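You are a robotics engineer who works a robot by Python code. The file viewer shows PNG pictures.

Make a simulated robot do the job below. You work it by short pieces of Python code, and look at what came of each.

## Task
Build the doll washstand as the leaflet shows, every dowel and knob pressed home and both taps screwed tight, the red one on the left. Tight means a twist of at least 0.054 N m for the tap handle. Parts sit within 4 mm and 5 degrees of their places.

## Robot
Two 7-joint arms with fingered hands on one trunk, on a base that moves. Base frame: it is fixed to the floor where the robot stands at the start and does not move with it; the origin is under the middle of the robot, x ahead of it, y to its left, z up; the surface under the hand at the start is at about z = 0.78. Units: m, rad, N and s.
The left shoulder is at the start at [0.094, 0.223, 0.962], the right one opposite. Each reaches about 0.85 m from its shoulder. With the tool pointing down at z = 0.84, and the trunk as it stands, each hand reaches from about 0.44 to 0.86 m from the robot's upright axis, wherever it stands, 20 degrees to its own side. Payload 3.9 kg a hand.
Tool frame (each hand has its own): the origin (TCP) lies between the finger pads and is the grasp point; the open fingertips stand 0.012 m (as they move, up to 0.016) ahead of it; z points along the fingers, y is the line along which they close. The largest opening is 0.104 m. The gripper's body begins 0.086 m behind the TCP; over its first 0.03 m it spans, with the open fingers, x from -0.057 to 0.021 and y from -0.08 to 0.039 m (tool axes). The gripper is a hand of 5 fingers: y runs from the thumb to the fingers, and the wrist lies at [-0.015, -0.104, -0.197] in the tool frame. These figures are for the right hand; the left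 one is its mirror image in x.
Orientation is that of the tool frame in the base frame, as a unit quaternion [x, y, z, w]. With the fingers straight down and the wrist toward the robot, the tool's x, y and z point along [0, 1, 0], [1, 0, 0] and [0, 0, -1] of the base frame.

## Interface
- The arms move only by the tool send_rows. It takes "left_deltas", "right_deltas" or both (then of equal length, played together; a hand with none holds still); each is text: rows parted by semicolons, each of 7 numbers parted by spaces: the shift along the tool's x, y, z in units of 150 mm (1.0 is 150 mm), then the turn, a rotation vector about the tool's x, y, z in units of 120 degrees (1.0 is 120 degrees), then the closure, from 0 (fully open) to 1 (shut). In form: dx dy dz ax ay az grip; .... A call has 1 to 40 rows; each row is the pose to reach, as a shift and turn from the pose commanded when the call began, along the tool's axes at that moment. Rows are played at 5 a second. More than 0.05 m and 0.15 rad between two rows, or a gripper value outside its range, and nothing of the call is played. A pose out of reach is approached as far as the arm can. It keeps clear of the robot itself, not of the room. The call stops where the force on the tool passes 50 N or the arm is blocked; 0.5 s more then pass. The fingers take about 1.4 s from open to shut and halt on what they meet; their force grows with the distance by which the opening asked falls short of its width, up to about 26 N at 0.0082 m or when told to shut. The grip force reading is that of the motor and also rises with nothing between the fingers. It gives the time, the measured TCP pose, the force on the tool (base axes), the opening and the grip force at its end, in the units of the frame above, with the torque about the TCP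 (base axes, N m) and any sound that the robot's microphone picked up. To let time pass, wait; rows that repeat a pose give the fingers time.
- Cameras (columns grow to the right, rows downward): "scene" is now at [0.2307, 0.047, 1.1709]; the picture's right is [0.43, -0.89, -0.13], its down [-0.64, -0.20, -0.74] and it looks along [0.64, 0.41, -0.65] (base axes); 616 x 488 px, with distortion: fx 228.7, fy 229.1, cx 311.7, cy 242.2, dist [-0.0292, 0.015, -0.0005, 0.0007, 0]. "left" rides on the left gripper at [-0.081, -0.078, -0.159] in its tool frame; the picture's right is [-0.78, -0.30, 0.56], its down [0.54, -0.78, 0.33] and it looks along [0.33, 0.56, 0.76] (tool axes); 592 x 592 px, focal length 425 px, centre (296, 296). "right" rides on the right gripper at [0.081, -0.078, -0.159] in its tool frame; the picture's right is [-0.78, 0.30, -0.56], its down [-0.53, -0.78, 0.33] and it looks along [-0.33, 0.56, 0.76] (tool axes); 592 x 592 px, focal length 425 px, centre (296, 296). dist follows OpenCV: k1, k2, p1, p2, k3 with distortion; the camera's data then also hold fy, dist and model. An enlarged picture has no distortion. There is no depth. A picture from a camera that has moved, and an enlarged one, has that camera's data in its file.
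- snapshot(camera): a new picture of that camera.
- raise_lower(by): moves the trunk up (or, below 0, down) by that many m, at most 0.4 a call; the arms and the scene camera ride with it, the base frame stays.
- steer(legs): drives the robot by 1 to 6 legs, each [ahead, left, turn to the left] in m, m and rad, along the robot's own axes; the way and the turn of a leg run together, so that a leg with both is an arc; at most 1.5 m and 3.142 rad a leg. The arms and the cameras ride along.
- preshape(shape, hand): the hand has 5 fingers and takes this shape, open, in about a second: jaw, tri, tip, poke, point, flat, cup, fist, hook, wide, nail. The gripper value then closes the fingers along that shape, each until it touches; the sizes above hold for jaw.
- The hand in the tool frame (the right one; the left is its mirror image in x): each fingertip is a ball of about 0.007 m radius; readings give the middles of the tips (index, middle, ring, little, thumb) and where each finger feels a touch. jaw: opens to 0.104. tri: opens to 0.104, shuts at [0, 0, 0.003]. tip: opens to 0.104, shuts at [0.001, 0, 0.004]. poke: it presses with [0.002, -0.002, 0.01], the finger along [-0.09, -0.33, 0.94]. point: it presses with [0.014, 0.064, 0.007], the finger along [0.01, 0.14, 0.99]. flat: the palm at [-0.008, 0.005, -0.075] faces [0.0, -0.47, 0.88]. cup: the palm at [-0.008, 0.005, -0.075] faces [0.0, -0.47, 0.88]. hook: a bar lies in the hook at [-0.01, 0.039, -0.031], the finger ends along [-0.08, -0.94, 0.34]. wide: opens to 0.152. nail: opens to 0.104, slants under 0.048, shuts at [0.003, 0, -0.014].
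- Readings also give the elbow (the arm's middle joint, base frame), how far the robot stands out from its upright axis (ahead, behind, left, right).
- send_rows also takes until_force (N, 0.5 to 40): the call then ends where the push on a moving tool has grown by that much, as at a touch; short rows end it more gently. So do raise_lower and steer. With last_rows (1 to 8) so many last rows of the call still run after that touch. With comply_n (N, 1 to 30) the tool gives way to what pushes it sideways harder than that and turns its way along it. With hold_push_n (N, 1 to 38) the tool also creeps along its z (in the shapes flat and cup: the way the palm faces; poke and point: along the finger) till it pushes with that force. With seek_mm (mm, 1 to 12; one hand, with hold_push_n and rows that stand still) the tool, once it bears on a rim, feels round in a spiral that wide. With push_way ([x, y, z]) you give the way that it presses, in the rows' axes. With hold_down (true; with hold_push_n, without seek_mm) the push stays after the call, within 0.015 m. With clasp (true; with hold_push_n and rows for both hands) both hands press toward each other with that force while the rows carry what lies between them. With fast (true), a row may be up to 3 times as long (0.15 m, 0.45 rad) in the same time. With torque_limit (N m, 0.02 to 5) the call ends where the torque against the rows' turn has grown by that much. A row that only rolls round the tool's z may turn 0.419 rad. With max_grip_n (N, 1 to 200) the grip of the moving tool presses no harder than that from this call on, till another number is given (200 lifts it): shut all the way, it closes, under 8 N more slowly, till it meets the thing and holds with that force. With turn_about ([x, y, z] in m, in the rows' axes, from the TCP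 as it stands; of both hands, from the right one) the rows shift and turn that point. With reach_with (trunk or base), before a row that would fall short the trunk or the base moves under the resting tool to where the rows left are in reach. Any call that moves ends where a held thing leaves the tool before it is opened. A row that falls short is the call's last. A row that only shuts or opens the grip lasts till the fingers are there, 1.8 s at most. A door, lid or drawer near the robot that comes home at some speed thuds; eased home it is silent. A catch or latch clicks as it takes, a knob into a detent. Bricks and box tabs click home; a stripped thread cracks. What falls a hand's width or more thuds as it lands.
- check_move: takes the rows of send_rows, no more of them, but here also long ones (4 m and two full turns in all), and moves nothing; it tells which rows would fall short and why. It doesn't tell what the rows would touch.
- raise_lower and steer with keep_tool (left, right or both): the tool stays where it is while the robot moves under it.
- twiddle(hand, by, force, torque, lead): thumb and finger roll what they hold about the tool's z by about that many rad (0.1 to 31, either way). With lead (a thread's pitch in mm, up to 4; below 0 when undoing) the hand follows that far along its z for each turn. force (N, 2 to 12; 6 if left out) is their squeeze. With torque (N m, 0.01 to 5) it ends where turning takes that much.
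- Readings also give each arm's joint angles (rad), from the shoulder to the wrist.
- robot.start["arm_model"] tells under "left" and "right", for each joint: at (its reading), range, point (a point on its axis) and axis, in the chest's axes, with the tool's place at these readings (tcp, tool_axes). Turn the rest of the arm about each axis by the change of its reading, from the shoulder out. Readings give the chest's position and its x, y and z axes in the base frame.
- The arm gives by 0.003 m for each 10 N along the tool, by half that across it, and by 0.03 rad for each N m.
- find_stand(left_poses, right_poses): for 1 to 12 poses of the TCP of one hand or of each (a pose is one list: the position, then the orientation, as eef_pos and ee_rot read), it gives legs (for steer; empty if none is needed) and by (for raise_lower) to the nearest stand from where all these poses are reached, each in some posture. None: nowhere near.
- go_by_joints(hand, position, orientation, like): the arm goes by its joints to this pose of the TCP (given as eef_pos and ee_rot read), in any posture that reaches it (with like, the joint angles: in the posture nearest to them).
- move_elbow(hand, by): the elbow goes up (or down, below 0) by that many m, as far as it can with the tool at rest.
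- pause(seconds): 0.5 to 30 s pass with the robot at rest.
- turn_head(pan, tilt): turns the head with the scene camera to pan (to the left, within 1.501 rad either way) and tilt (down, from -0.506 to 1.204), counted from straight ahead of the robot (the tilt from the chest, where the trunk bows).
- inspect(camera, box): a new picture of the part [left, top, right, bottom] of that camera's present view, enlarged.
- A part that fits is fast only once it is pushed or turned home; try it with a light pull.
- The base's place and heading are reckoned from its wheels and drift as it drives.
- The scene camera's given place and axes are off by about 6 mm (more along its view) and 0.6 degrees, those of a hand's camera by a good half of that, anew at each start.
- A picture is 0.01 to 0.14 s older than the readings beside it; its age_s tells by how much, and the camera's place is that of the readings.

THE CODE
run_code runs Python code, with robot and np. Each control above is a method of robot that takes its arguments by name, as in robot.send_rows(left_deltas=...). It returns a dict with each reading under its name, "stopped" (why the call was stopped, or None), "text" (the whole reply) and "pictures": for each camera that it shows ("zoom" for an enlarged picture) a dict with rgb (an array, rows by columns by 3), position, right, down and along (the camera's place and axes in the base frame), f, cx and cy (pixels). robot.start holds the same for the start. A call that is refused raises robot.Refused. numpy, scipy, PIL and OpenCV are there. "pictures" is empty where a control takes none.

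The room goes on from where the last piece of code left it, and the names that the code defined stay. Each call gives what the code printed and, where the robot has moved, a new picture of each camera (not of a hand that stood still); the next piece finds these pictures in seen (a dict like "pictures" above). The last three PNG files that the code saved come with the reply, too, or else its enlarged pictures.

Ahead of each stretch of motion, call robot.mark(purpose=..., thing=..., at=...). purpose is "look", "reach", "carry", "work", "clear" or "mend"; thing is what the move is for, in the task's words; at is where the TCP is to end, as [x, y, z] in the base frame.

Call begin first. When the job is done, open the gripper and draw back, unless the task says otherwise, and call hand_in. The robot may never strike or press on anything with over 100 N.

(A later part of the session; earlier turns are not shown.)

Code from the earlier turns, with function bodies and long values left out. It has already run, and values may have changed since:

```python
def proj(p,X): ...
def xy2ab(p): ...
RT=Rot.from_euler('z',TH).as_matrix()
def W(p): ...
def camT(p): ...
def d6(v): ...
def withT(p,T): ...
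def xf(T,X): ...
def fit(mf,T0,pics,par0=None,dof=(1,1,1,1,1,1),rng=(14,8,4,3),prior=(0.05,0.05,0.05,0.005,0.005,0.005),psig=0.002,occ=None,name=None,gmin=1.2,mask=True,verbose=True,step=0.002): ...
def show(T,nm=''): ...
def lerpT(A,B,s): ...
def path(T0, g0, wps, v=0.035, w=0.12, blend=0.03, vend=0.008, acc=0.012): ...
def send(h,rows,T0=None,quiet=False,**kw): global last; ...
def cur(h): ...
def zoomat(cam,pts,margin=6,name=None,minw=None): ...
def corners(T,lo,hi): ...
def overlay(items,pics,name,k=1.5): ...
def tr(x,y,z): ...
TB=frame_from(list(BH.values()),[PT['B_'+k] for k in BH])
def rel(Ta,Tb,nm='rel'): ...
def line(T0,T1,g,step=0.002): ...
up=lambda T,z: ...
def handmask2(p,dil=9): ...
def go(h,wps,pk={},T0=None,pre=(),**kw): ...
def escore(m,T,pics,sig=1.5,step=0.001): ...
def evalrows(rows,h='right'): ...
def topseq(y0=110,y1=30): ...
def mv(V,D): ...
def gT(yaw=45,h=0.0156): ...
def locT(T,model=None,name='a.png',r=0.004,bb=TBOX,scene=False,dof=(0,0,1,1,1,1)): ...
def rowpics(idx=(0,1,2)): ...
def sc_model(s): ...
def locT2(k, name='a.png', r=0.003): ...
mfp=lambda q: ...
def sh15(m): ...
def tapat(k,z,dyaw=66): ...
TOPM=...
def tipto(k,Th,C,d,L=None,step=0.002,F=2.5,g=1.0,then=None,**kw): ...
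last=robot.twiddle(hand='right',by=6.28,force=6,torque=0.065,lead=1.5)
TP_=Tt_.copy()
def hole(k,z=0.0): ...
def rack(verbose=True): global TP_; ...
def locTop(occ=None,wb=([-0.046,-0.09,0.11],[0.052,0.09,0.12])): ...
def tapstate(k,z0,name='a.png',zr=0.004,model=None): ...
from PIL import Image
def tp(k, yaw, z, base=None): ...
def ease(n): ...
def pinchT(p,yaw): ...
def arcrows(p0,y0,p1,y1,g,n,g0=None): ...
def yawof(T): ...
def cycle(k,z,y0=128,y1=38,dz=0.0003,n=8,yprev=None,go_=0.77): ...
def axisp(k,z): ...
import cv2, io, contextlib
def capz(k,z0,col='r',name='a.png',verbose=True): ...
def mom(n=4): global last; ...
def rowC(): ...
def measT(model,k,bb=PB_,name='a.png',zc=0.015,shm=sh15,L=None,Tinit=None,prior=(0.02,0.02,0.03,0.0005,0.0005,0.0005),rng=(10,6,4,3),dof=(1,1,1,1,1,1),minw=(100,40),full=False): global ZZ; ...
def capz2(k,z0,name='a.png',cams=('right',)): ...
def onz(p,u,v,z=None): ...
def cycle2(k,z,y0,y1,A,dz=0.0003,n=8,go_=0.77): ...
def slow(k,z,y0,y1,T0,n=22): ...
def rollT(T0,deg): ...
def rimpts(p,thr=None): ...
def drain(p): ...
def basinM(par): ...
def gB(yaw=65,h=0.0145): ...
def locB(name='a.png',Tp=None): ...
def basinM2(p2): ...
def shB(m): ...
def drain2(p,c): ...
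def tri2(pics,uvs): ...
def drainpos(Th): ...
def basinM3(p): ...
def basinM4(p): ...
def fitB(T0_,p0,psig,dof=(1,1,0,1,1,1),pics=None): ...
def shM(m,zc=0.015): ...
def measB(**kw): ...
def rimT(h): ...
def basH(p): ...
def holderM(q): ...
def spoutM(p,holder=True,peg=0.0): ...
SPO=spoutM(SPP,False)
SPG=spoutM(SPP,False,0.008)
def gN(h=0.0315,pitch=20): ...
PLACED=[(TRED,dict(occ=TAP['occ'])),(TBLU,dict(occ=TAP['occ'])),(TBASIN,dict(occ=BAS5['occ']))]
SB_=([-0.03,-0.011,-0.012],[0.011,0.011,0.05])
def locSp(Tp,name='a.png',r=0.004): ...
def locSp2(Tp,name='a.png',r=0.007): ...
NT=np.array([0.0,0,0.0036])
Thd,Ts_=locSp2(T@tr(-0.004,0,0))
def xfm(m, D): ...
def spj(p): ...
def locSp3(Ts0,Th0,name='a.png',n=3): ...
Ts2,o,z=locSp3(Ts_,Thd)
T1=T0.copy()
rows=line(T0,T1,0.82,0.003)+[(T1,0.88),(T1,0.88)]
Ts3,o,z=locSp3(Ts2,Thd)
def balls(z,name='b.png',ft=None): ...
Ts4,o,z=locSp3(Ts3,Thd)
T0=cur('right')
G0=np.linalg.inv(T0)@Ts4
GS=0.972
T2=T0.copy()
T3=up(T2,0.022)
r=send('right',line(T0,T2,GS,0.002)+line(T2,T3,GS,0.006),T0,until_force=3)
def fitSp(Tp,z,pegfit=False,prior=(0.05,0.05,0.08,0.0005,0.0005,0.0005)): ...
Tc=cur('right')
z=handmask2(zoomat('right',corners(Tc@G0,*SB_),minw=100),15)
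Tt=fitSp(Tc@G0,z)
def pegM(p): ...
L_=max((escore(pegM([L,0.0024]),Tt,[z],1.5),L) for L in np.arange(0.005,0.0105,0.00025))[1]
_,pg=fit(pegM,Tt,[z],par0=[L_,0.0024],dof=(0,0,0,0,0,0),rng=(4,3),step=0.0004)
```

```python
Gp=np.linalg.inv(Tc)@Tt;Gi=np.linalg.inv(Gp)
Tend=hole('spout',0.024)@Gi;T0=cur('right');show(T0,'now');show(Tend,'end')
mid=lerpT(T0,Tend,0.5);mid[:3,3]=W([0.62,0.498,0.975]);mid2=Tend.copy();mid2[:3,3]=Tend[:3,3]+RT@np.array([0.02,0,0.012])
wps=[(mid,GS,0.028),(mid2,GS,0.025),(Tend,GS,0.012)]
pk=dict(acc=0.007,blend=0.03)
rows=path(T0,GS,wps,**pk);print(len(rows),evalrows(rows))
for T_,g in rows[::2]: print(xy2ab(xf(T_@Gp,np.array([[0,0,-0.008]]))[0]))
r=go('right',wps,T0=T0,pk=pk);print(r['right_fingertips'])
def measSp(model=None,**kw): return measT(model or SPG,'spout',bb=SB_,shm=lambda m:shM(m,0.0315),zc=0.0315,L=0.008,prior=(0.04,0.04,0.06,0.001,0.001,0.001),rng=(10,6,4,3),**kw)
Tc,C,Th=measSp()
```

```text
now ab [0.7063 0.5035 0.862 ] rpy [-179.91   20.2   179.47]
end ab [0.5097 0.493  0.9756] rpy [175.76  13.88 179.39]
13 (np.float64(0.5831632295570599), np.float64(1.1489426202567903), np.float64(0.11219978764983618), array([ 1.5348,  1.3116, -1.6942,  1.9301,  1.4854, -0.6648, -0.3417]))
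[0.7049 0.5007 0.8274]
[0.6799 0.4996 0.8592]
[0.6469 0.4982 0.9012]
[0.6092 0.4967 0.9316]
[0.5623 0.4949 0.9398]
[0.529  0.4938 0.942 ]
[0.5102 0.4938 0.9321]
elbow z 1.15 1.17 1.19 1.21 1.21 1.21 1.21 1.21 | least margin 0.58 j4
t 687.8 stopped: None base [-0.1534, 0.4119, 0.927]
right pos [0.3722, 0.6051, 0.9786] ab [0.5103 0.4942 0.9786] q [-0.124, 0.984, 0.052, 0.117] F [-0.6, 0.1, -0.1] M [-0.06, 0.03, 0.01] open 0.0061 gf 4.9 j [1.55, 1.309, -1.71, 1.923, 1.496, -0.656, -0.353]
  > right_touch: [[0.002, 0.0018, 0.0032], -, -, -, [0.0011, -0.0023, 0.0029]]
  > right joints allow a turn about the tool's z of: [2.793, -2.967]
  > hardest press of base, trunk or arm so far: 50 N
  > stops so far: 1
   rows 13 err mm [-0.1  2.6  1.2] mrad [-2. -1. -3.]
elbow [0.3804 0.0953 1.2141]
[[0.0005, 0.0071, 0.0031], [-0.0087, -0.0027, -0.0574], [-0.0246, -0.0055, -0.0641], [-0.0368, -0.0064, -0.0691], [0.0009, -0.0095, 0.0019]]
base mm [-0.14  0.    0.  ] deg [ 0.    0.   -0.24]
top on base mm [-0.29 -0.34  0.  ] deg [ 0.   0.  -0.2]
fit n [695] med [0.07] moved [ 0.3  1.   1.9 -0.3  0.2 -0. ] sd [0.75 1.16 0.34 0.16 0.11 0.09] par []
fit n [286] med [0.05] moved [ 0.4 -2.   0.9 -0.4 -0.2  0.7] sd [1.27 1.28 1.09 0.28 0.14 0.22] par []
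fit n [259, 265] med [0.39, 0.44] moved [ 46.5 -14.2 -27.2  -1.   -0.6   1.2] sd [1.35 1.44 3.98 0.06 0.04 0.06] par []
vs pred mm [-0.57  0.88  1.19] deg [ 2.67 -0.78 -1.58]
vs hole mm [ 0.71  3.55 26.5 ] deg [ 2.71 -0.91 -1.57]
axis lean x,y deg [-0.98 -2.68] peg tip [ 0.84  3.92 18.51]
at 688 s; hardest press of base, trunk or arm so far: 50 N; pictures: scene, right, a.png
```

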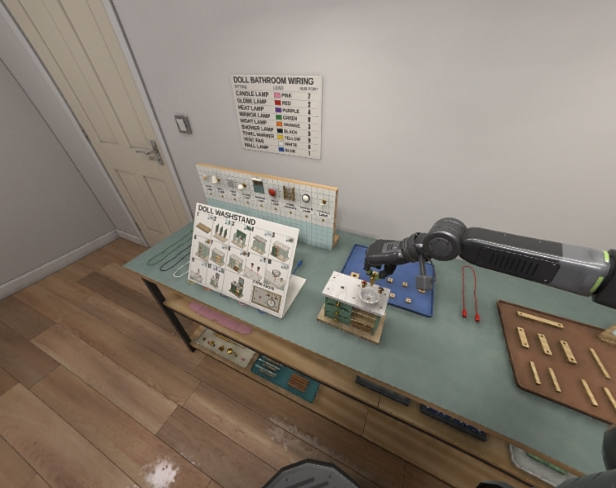

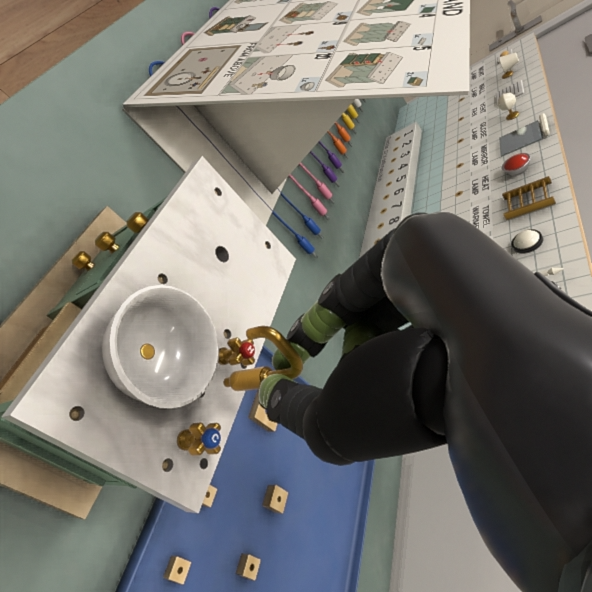

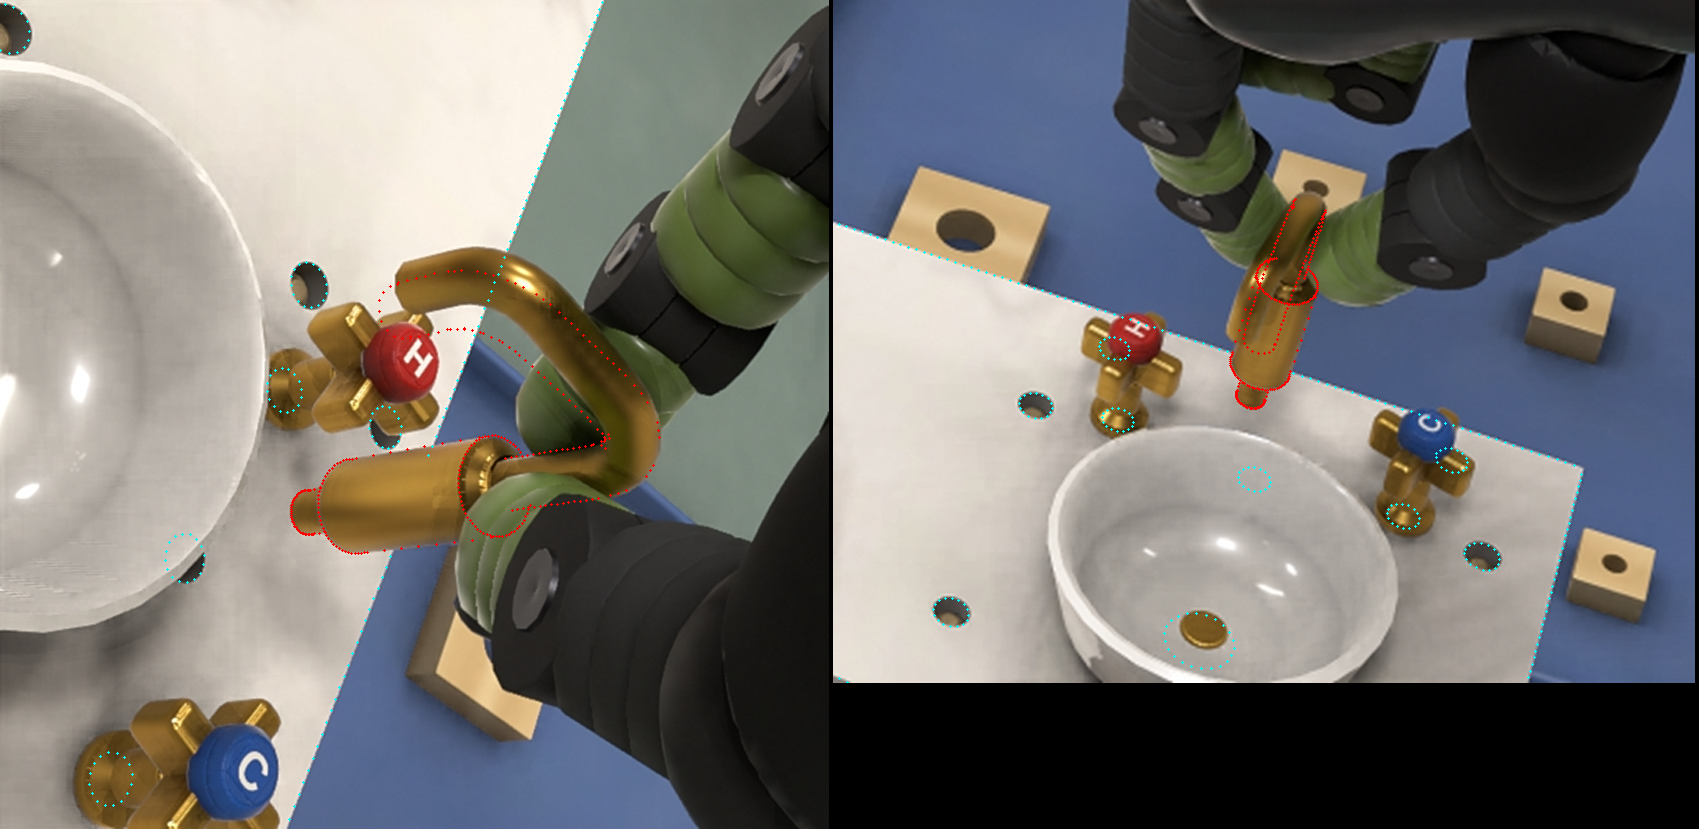

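```python
def measSp2(Tp=None,name='a.png',model=None,wide=True):
    model=model or SPG;Tc=cur('right');Tq=Tc@Gp if Tp is None else Tp
    with contextlib.redirect_stdout(io.StringIO()): zw,C,zs,Cs=locTop(occ=[(Tq,model)]+PLACED)
    if Tp is None: Tq=C@Tq
    z1=zoomat('right',xf(np.linalg.inv(C),corners(Tq,*SB_)),minw=100);z1=handmask2(withT(z1,C@camT(z1)),15)
    z2=zoomat('scene',xf(np.linalg.inv(Cs),corners(Tq,*SB_)),minw=40,margin=2);z2=handmask2(withT(z2,Cs@camT(z2)),5)
    m=shM(model,0.0315);base=Tq@tr(0,0,0.0315);oc=[(TP_,TOPM)]+PLACED;res=[]
    for rz in np.radians([-12,-8,-4,0,4,8,12] if wide else [0]):
        T_,_=fit(m,base@d6([0,0,rz,0,0,0]),[z1,z2],rng=(12,6,3),step=0.0007,gmin=0.8,prior=(0.04,0.04,0.04,0.001,0.001,0.001),occ=oc,verbose=False);res.append((escore(m,T_,[z1,z2],1.5),len(res),T_))
    T_=max(res)[2];T_,_=fit(m,T_,[z1,z2],rng=(5,3),step=0.0005,gmin=0.8,prior=(0.04,0.04,0.06,0.001,0.001,0.001),occ=oc);T_=T_@tr(0,0,-0.0315)
    rel(TB,TP_,'top');rel(Tq,T_,'vs pred');D=rel(hole('spout'),T_,'vs hole');print('axis lean x,y deg',np.degrees(D[:2,2]).round(2),'peg tip',(xf(D,np.array([[0,0,-0.008]]))[0]*1000).round(2),'NT',(xf(np.linalg.inv(T_)@C@Tc,NT[None])[0]*1000).round(2))
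    overlay([(T_,model),(TP_,TOPM)],[z1,z2],name,k=1.4);return Tc,C,T_
Tc,C,Th=measSp2(Th);Gp=np.linalg.inv(C@Tc)@Th
```

```text
fit n [274, 256] med [0.33, 0.38] moved [-0.  0. -0. -0. -0. -0.] sd [1.22 1.08 2.56 0.05 0.04 0.06] par []
top mm [-0.44 -0.33  0.  ] deg [ 0.    0.   -0.42]
vs pred mm [-0.05 -0.01  0.02] deg [ 0.3   0.17 -6.84]
vs hole mm [ 0.66  3.53 26.52] deg [ 3.1  -0.41 -8.4 ]
axis lean x,y deg [-0.86 -3.01] peg tip [ 0.78  3.95 18.53] NT [ 1.3   0.42 30.78]
at 688 s; hardest press of base, trunk or arm so far: 50 N; pictures: a.png
```

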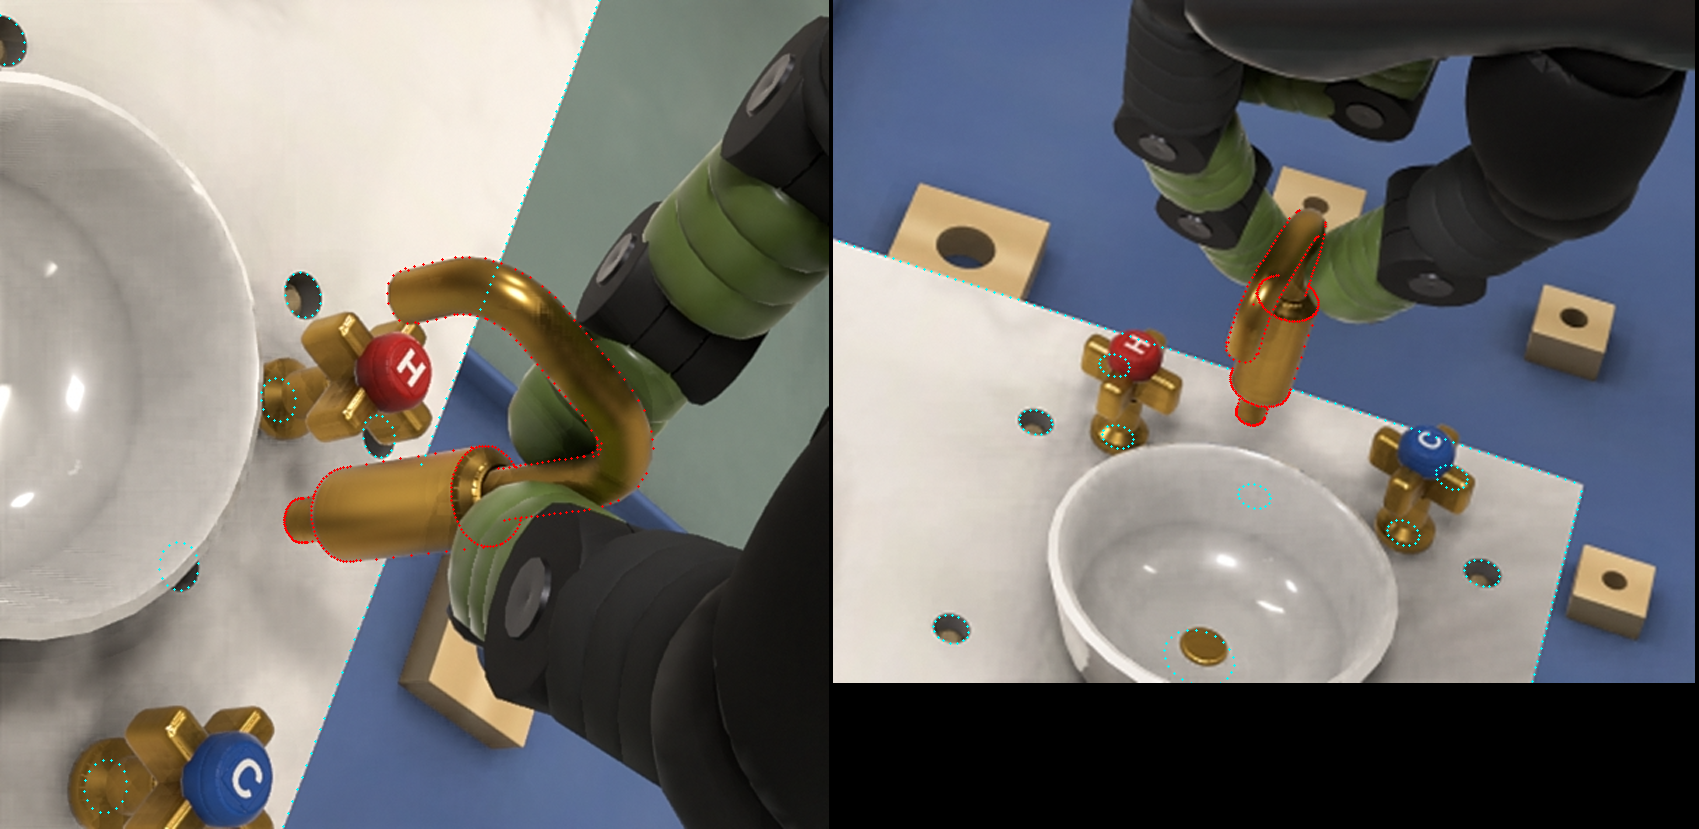

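```python
T0=C@Tc;T1=hole('spout',0.0112)@np.linalg.inv(Gp)
Tm1=hole('spout',0.019)@np.linalg.inv(Gp)
rows=[(lerpT(T0,Tm1,s),GS) for s in (0.25,0.6,1.0)]+line(Tm1,T1,GS,0.003);print(evalrows(rows))
r=send('right',rows,T0,until_force=2.5);print(r['right_fingertips'])
Tc,C,Th=measSp2();Gp=np.linalg.inv(C@Tc)@Th
```

```text
(np.float64(0.6120684781052024), np.float64(1.209264609756645), np.float64(0.1088152751915894), array([ 1.5315,  1.2617, -1.7098,  1.8351,  1.6826, -0.712 , -0.6344]))
t 689.4 stopped: None base [-0.1534, 0.4119, 0.927]
right pos [0.3721, 0.6035, 0.9616] ab [0.5098 0.4927 0.9616] q [-0.197, 0.974, 0.035, 0.109] F [-0.1, 0.0, -0.7] M [0.03, 0.02, 0.04] open 0.0049 gf 5.2 j [1.517, 1.274, -1.698, 1.841, 1.688, -0.705, -0.644]
  > right_touch: [[0.0022, 0.002, 0.0031], -, -, -, [0.0012, -0.0025, 0.003]]
  > right joints allow a turn about the tool's z of: [2.967, -2.793]
  > hardest press of base, trunk or arm so far: 50 N
  > stops so far: 1
[[0.0005, 0.0071, 0.0031], [-0.0087, -0.0027, -0.0574], [-0.0246, -0.0055, -0.0641], [-0.0368, -0.0064, -0.0691], [0.001, -0.0088, 0.0031]]
fit n [260, 162] med [0.5, 0.49] moved [ 0.2  0.7  1.2  0.   0.  -0. ] sd [1.38 1.43 2.46 0.05 0.04 0.06] par []
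top mm [-0.35 -0.33  0.  ] deg [ 0.    0.   -0.44]
vs pred mm [ 0.34 -0.26 -0.25] deg [-0.05 -0.27  5.77]
vs hole mm [-0.13 -0.64 10.26] deg [ 0.12 -0.2   5.57]
axis lean x,y deg [-0.19 -0.14] peg tip [-0.1  -0.62  2.26] NT [ 1.17  0.55 31.03]
at 689 s; hardest press of base, trunk or arm so far: 50 N; pictures: scene, right, a.png
```

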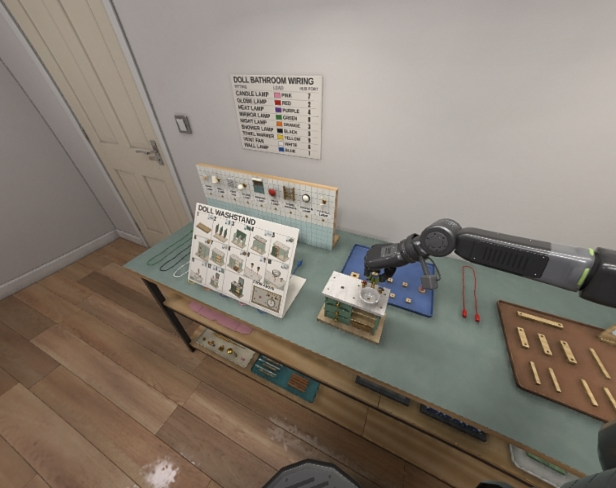

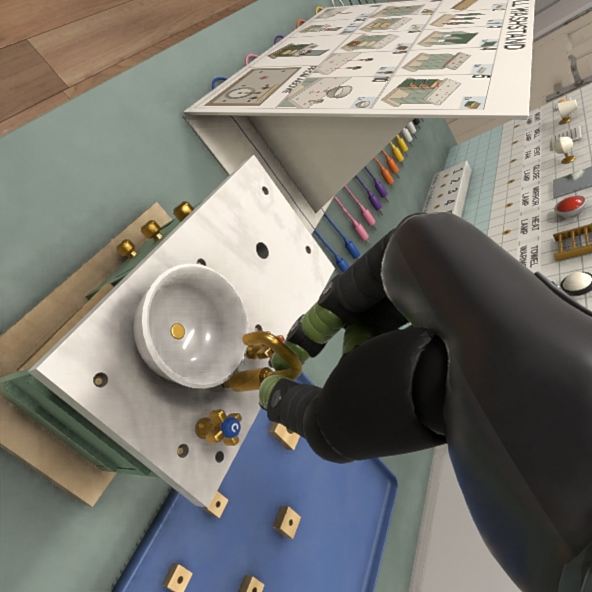

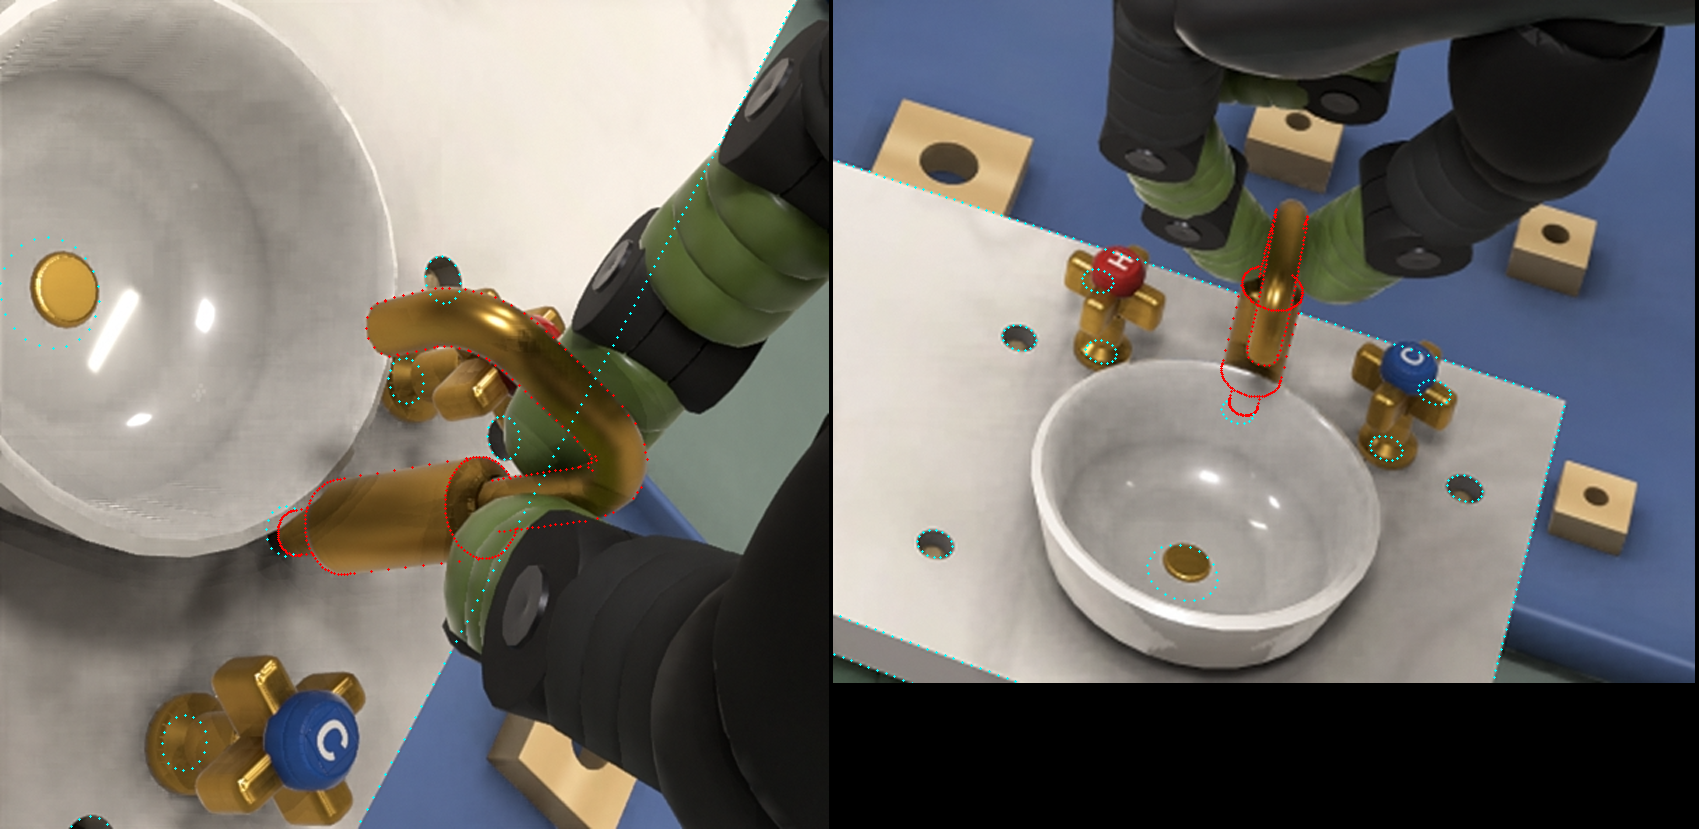

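```python
r=tipto('spout',Th,C,0.0014,L=0.008,then=-0.0045,F=2.5,g=GS);print(r['right_fingertips'])
Tc,C,Th=measSp2(model=SPO);Gp=np.linalg.inv(C@Tc)@Th
```

```text
t 691.3 stopped: stopped in row 7 (right hand): the force on the tool changed by as much as was asked; the commanded pose now lies on the row's line, as far along as the tool got base [-0.1534, 0.4119, 0.927]
right pos [0.3715, 0.6047, 0.957] ab [0.5096 0.494  0.957 ] q [-0.197, 0.974, 0.034, 0.108] F [-0.7, 0.2, 0.6] M [0.01, -0.02, -0.02] open 0.005 gf 4.9 j [1.506, 1.269, -1.698, 1.834, 1.682, -0.696, -0.644]
  > right_touch: [[0.001, 0.0024, 0.0041], -, -, -, [0.0011, -0.0033, 0.0027]]
  > right joints allow a turn about the tool's z of: [2.967, -2.793]
  > hardest press of base, trunk or arm so far: 50 N
  > stops so far: 1
  > stopped in row 7 (right hand): the force on the tool changed by as much as was asked; the commanded pose now lies on the row's line, as far along as the tool got
[[0.0005, 0.0071, 0.0031], [-0.0087, -0.0027, -0.0574], [-0.0246, -0.0055, -0.0641], [-0.0368, -0.0064, -0.0691], [0.0001, -0.0084, 0.0035]]
fit n [205, 150] med [0.42, 0.58] moved [-0.6 -0.3  0.4  0.   0.   0. ] sd [1.77 1.68 2.59 0.05 0.04 0.06] par []
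top mm [-0.29 -0.41  0.  ] deg [ 0.    0.   -0.44]
vs pred mm [-0.04 -0.27  0.53] deg [-0.77  0.45  1.56]
vs hole mm [0.08 0.14 6.22] deg [-0.7   0.25  7.11]
axis lean x,y deg [0.16 0.73] peg tip [ 0.06  0.04 -1.77] NT [ 0.99  0.38 30.51]
at 691 s; hardest press of base, trunk or arm so far: 50 N; pictures: scene, right, a.png
```

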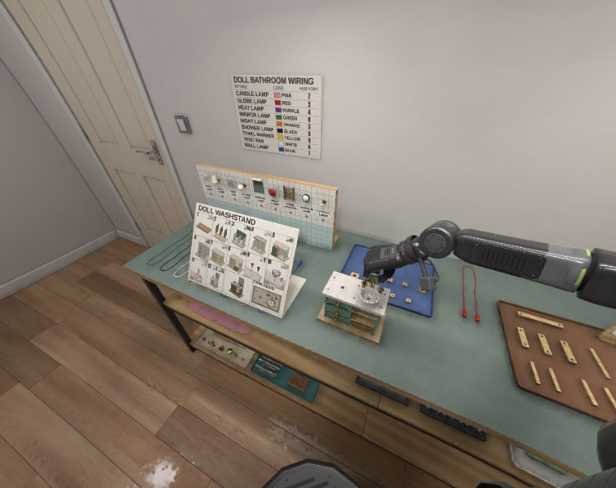

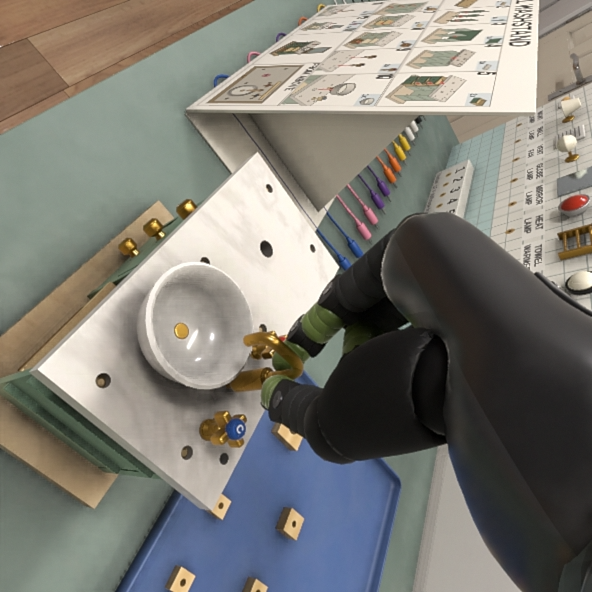

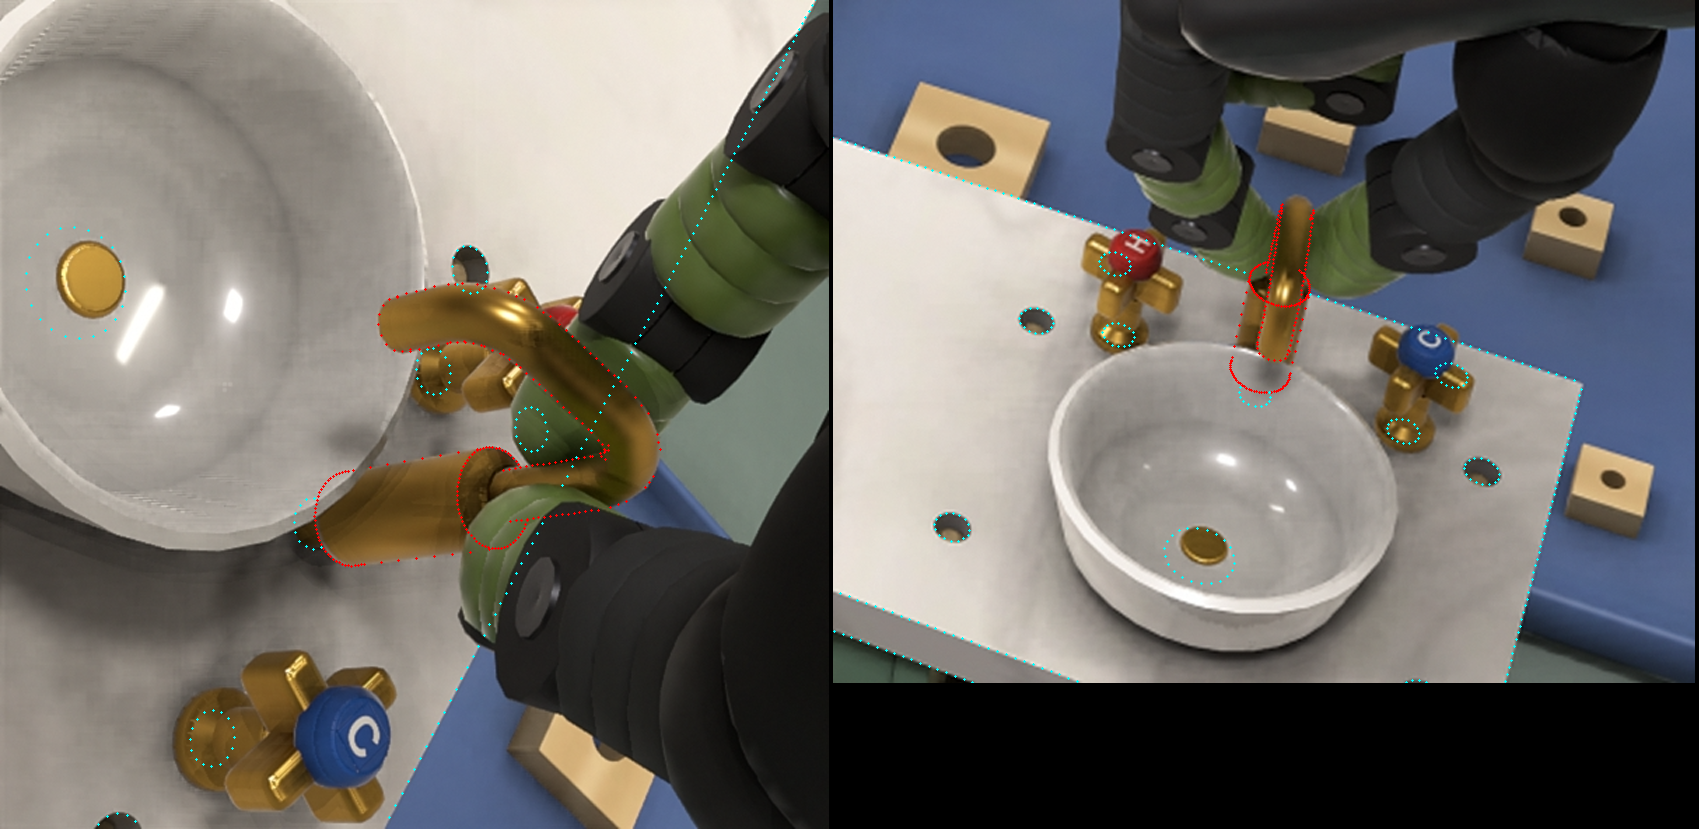

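```python
def spin(T0,deg,k='spout',dz=0.0,dxy=(0,0)):
    H_=hole(k);return H_@tr(dxy[0],dxy[1],dz)@d6([0,0,np.radians(deg),0,0,0])@np.linalg.inv(H_)@T0
T0=C@Tc;T1=spin(T0,-7,dxy=(-0.0001,-0.0004))
robot.mark(purpose='work',thing='spout',at=[float(v) for v in up(T1,-0.008)[:3,3]])
rows=[(spin(T0,-7*s,dxy=(-0.0001*s,-0.0004*s)),GS) for s in (0.3,0.7,1.0)]+line(T1,up(T1,-0.0045),GS,0.0009)
r=send('right',rows,T0,until_force=6);print(r['right_fingertips'])
Tc,C,Th=measSp2(Tp=Th@d6([0,0,np.radians(-7),0,0,-0.001]),model=SPO);Gp=np.linalg.inv(C@Tc)@Th
```

```text
t 693.3 stopped: None base [-0.1534, 0.4119, 0.927]
right pos [0.372, 0.6044, 0.9549] ab [0.51   0.4936 0.9549] q [-0.139, 0.984, 0.029, 0.111] F [0.1, 0.4, 4.1] M [-0.04, 0.01, 0.01] open 0.0056 gf 4.9 j [1.506, 1.274, -1.712, 1.883, 1.506, -0.668, -0.394]
  > right_touch: [[0.0027, 0.0033, 0.0032], -, -, -, [0.0014, -0.0028, 0.0036]]
  > right joints allow a turn about the tool's z of: [2.793, -2.967]
  > hardest press of base, trunk or arm so far: 50 N
  > stops so far: 1
[[0.0005, 0.0071, 0.0031], [-0.0087, -0.0027, -0.0574], [-0.0246, -0.0055, -0.0641], [-0.0368, -0.0064, -0.0691], [0.0011, -0.0086, 0.0019]]
fit n [188, 131] med [0.39, 0.46] moved [-0.6  0.   0.9 -0.   0.   0. ] sd [1.66 1.99 2.59 0.06 0.04 0.07] par []
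top mm [-0.43 -0.45  0.  ] deg [ 0.    0.   -0.41]
vs pred mm [-0.45 -0.    0.46] deg [-1.09 -1.09  3.33]
vs hole mm [-0.24  0.16  5.69] deg [-1.81 -0.88  3.42]
axis lean x,y deg [-0.99  1.75] peg tip [-0.11 -0.09 -2.31] NT [ 1.54  0.23 29.09]
at 693 s; hardest press of base, trunk or arm so far: 50 N; pictures: scene, right, a.png
```

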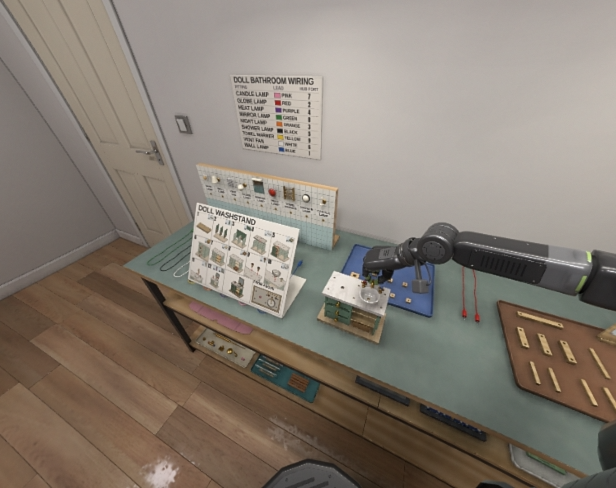

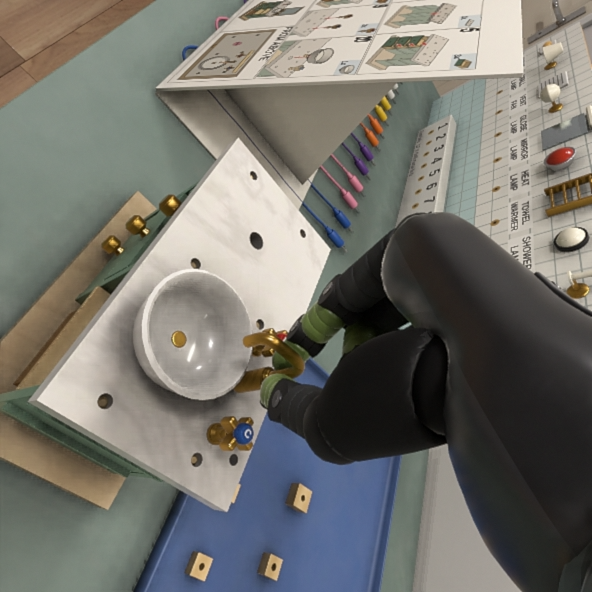

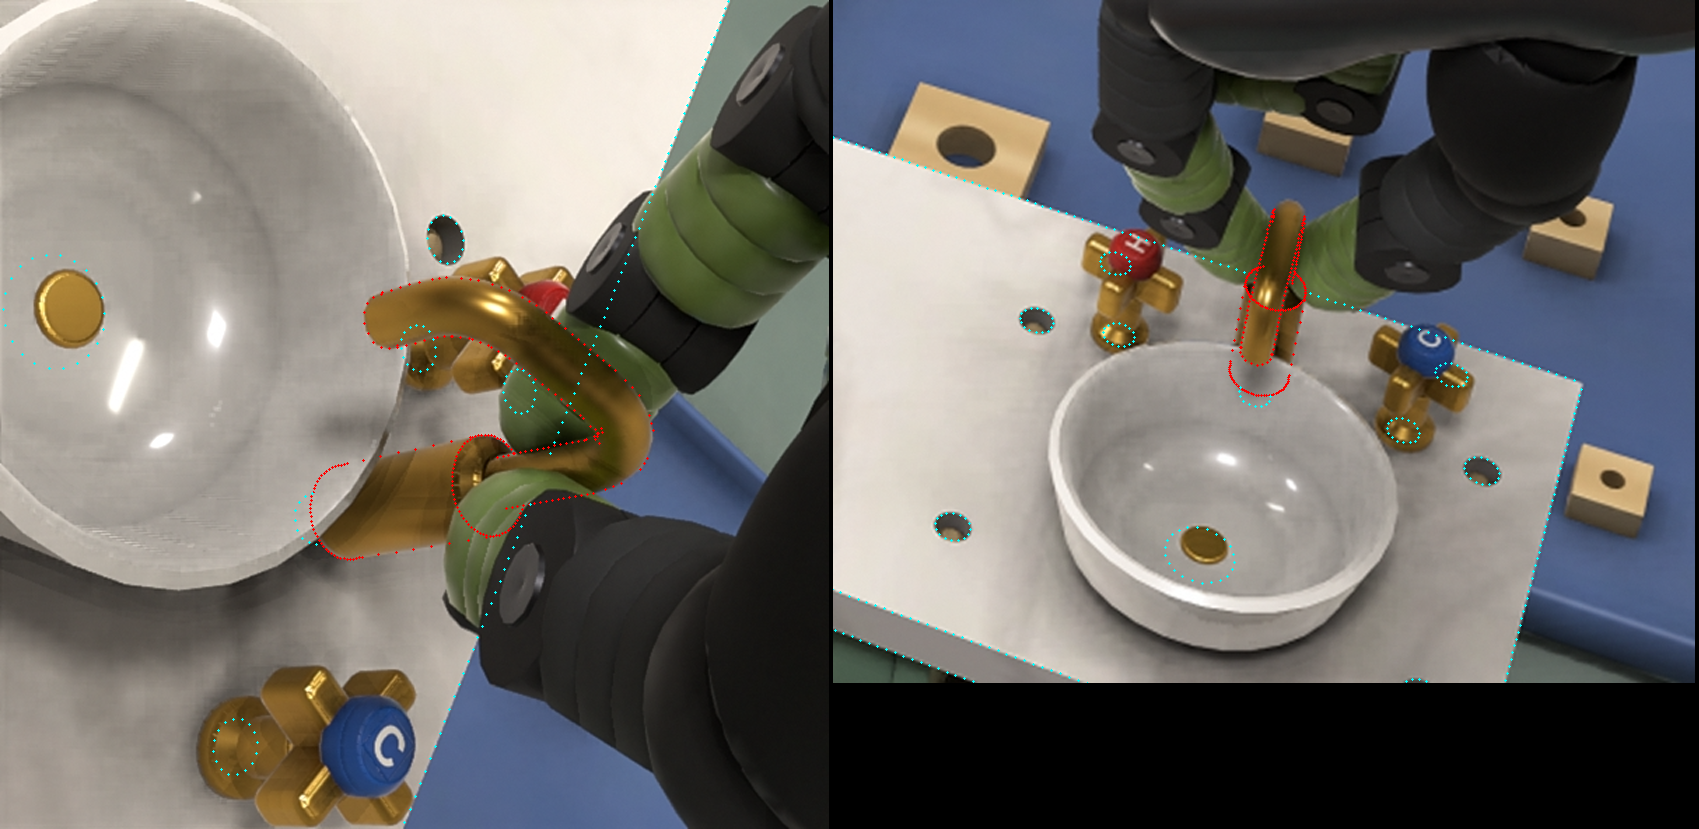

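```python
T0=C@Tc
# the arm stands about 2 mm short of its command under the load; work in steps from the command
T1=spin(T0,-3,dxy=(0.0,-0.0008))
rows=[(spin(T0,-3*s,dxy=(0.0,-0.0008*s)),GS) for s in (0.5,1.0)]+line(T1,up(T1,-0.006),GS,0.0008)
r=send('right',rows,T0,until_force=7);print(r['right_fingertips'])
Tc,C,Th=measSp2(Tp=hole('spout',0.004),model=SPO)
```

```text
t 695.6 stopped: None base [-0.1534, 0.4119, 0.927]
right pos [0.3709, 0.6031, 0.9496] ab [0.5086 0.4926 0.9496] q [-0.112, 0.987, 0.025, 0.112] F [-0.2, -0.5, 6.8] M [-0.01, 0.0, 0.01] open 0.0059 gf 4.7 j [1.497, 1.274, -1.717, 1.902, 1.419, -0.663, -0.274]
  > right_touch: [[0.0017, 0.003, 0.0045], -, -, -, [0.0014, -0.0028, 0.003]]
  > right joints allow a turn about the tool's z of: [2.793, -2.967]
  > hardest press of base, trunk or arm so far: 50 N
  > stops so far: 1
[[0.0005, 0.0071, 0.0031], [-0.0087, -0.0027, -0.0574], [-0.0246, -0.0055, -0.0641], [-0.0368, -0.0064, -0.0691], [0.0011, -0.0086, 0.0019]]
fit n [139, 94] med [0.62, 0.56] moved [ 0.8  7.3 -2.2  0.2 -0.  -0.1] sd [2.82 4.37 4.3  0.09 0.08 0.11] par []
top mm [-0.44 -0.51  0.  ] deg [ 0.    0.   -0.45]
vs pred mm [ 0.03  0.48 -0.09] deg [ 1.03  1.69 -0.7 ]
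vs hole mm [0.07 0.55 3.91] deg [ 1.03  1.69 -0.66]
axis lean x,y deg [ 1.68 -1.05] peg tip [-0.17  0.7  -4.08] NT [-1.13  0.34 26.66]
at 696 s; hardest press of base, trunk or arm so far: 50 N; pictures: scene, right, a.png
```

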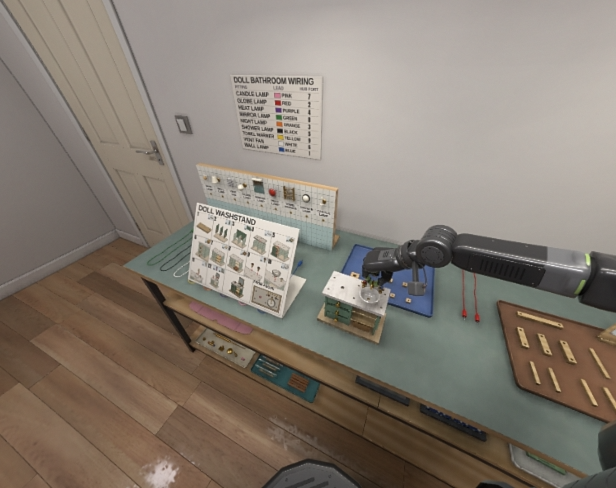

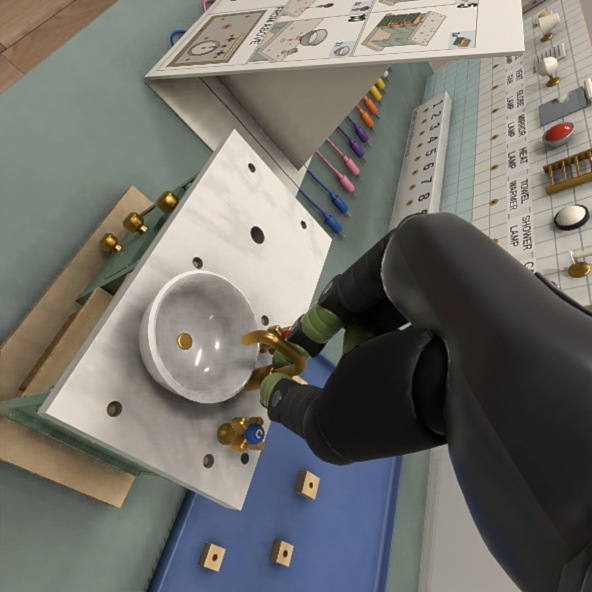

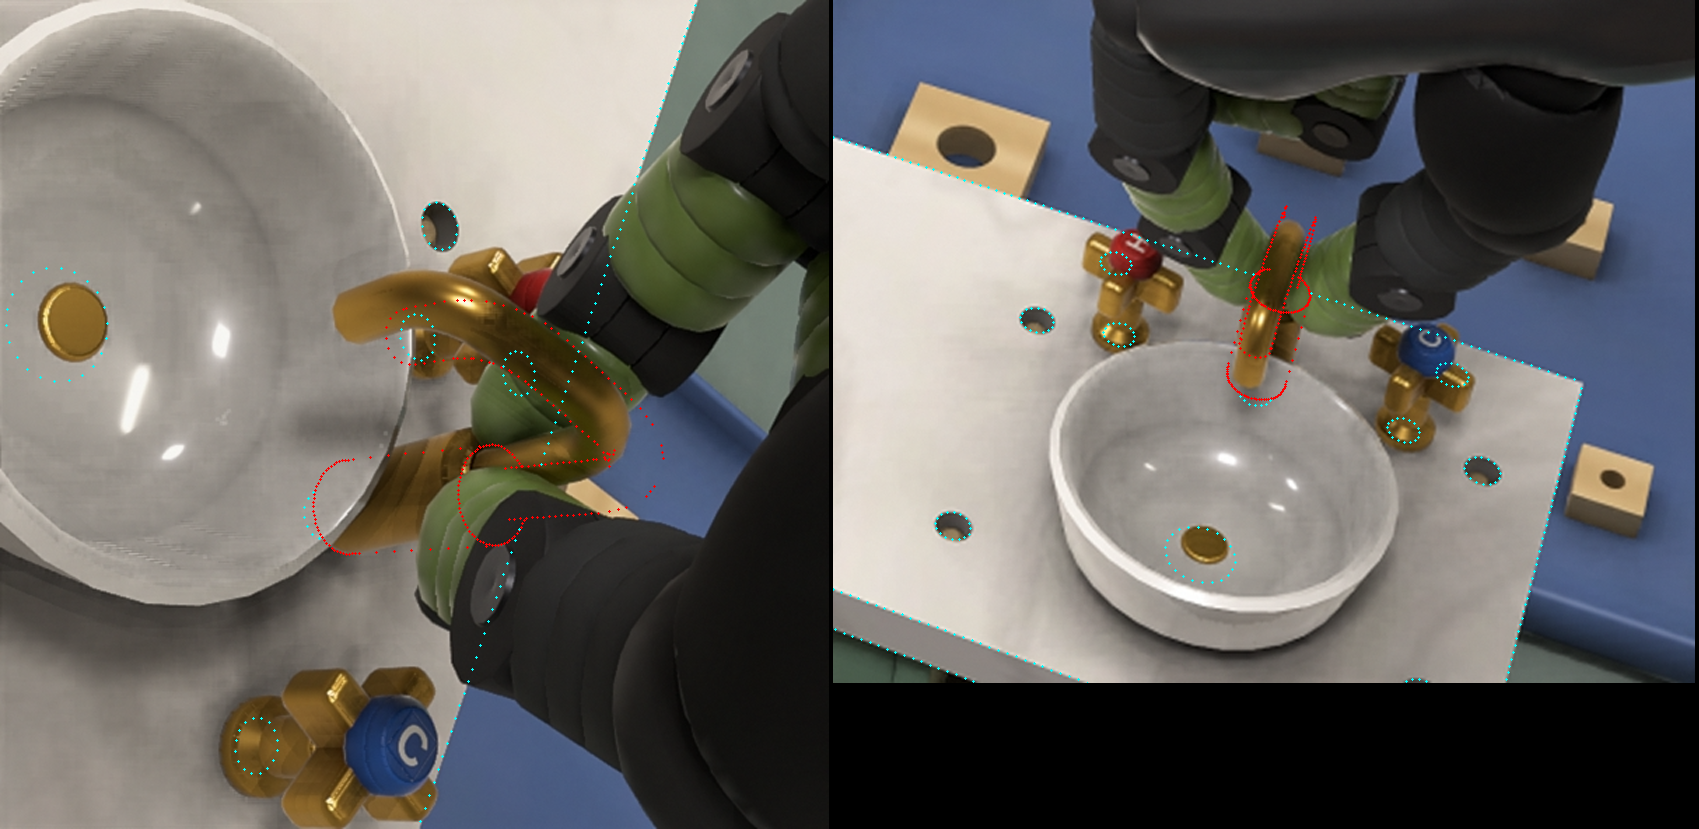

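```python
def measSp3(zs=(0.006,0.004,0.002,0.0),rys=(-8,-5,-2,1),rzs=(-6,0,6),rxs=(-2,0,2),name='a.png'):
    Tc=cur('right');Tq=hole('spout',0.003)
    with contextlib.redirect_stdout(io.StringIO()): zw,C,zs_,Cs=locTop(occ=[(Tq,SPO)]+PLACED)
    Tq=hole('spout',0.003)
    z1=zoomat('right',xf(np.linalg.inv(C),corners(Tq,*SB_)),minw=100);z1=handmask2(withT(z1,C@camT(z1)),15)
    z2=zoomat('scene',xf(np.linalg.inv(Cs),corners(Tq,*SB_)),minw=40,margin=2);z2=handmask2(withT(z2,Cs@camT(z2)),5)
    m=shM(SPO,-0.001);oc=[(TP_,TOPM)]+PLACED;res=[]
    for z_ in np.arange(min(zs),max(zs)+1e-6,0.001):
      for ry in np.arange(min(rys),max(rys)+0.1,1.0):
        for rx in np.arange(min(rxs),max(rxs)+0.1,1.0):
          for rz in np.arange(min(rzs),max(rzs)+0.1,3.0):
            T_=hole('spout',-0.001)@d6([np.radians(rx),np.radians(ry),0,0,0,0])@d6([0,0,np.radians(rz),0,0,z_]);res.append((escore(m,T_,[z1,z2],2.0),len(res),T_))
    res.sort(reverse=True);out=[]
    for s,_,T_ in res[:4]:
        T_,_=fit(m,T_,[z1,z2],rng=(8,5,3),step=0.0006,gmin=0.8,prior=(0.04,0.04,0.04,0.0002,0.0002,0.001),occ=oc,verbose=False);out.append((escore(m,T_,[z1,z2],1.5),len(out),T_))
    T_=max(out)[2]@tr(0,0,0.001)
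    rel(TB,TP_,'top');D=rel(hole('spout'),T_,'vs hole');print('axis lean x,y deg',np.degrees(D[:2,2]).round(2),'peg tip',(xf(D,np.array([[0,0,-0.008]]))[0]*1000).round(2),'NT',(xf(np.linalg.inv(T_)@C@Tc,NT[None])[0]*1000).round(2))
    overlay([(T_,SPO),(TP_,TOPM)],[z1,z2],name,k=1.4);return Tc,C,T_
Tc,C,Th=measSp3()
```

```text
top mm [-0.44 -0.53  0.  ] deg [ 0.    0.   -0.43]
vs hole mm [-0.78  0.04  4.94] deg [-0.72 -4.71  1.34]
axis lean x,y deg [-4.72  0.61] peg tip [-0.12 -0.05 -3.03] NT [ 2.61  0.05 25.53]
at 696 s; hardest press of base, trunk or arm so far: 50 N; pictures: a.png
```

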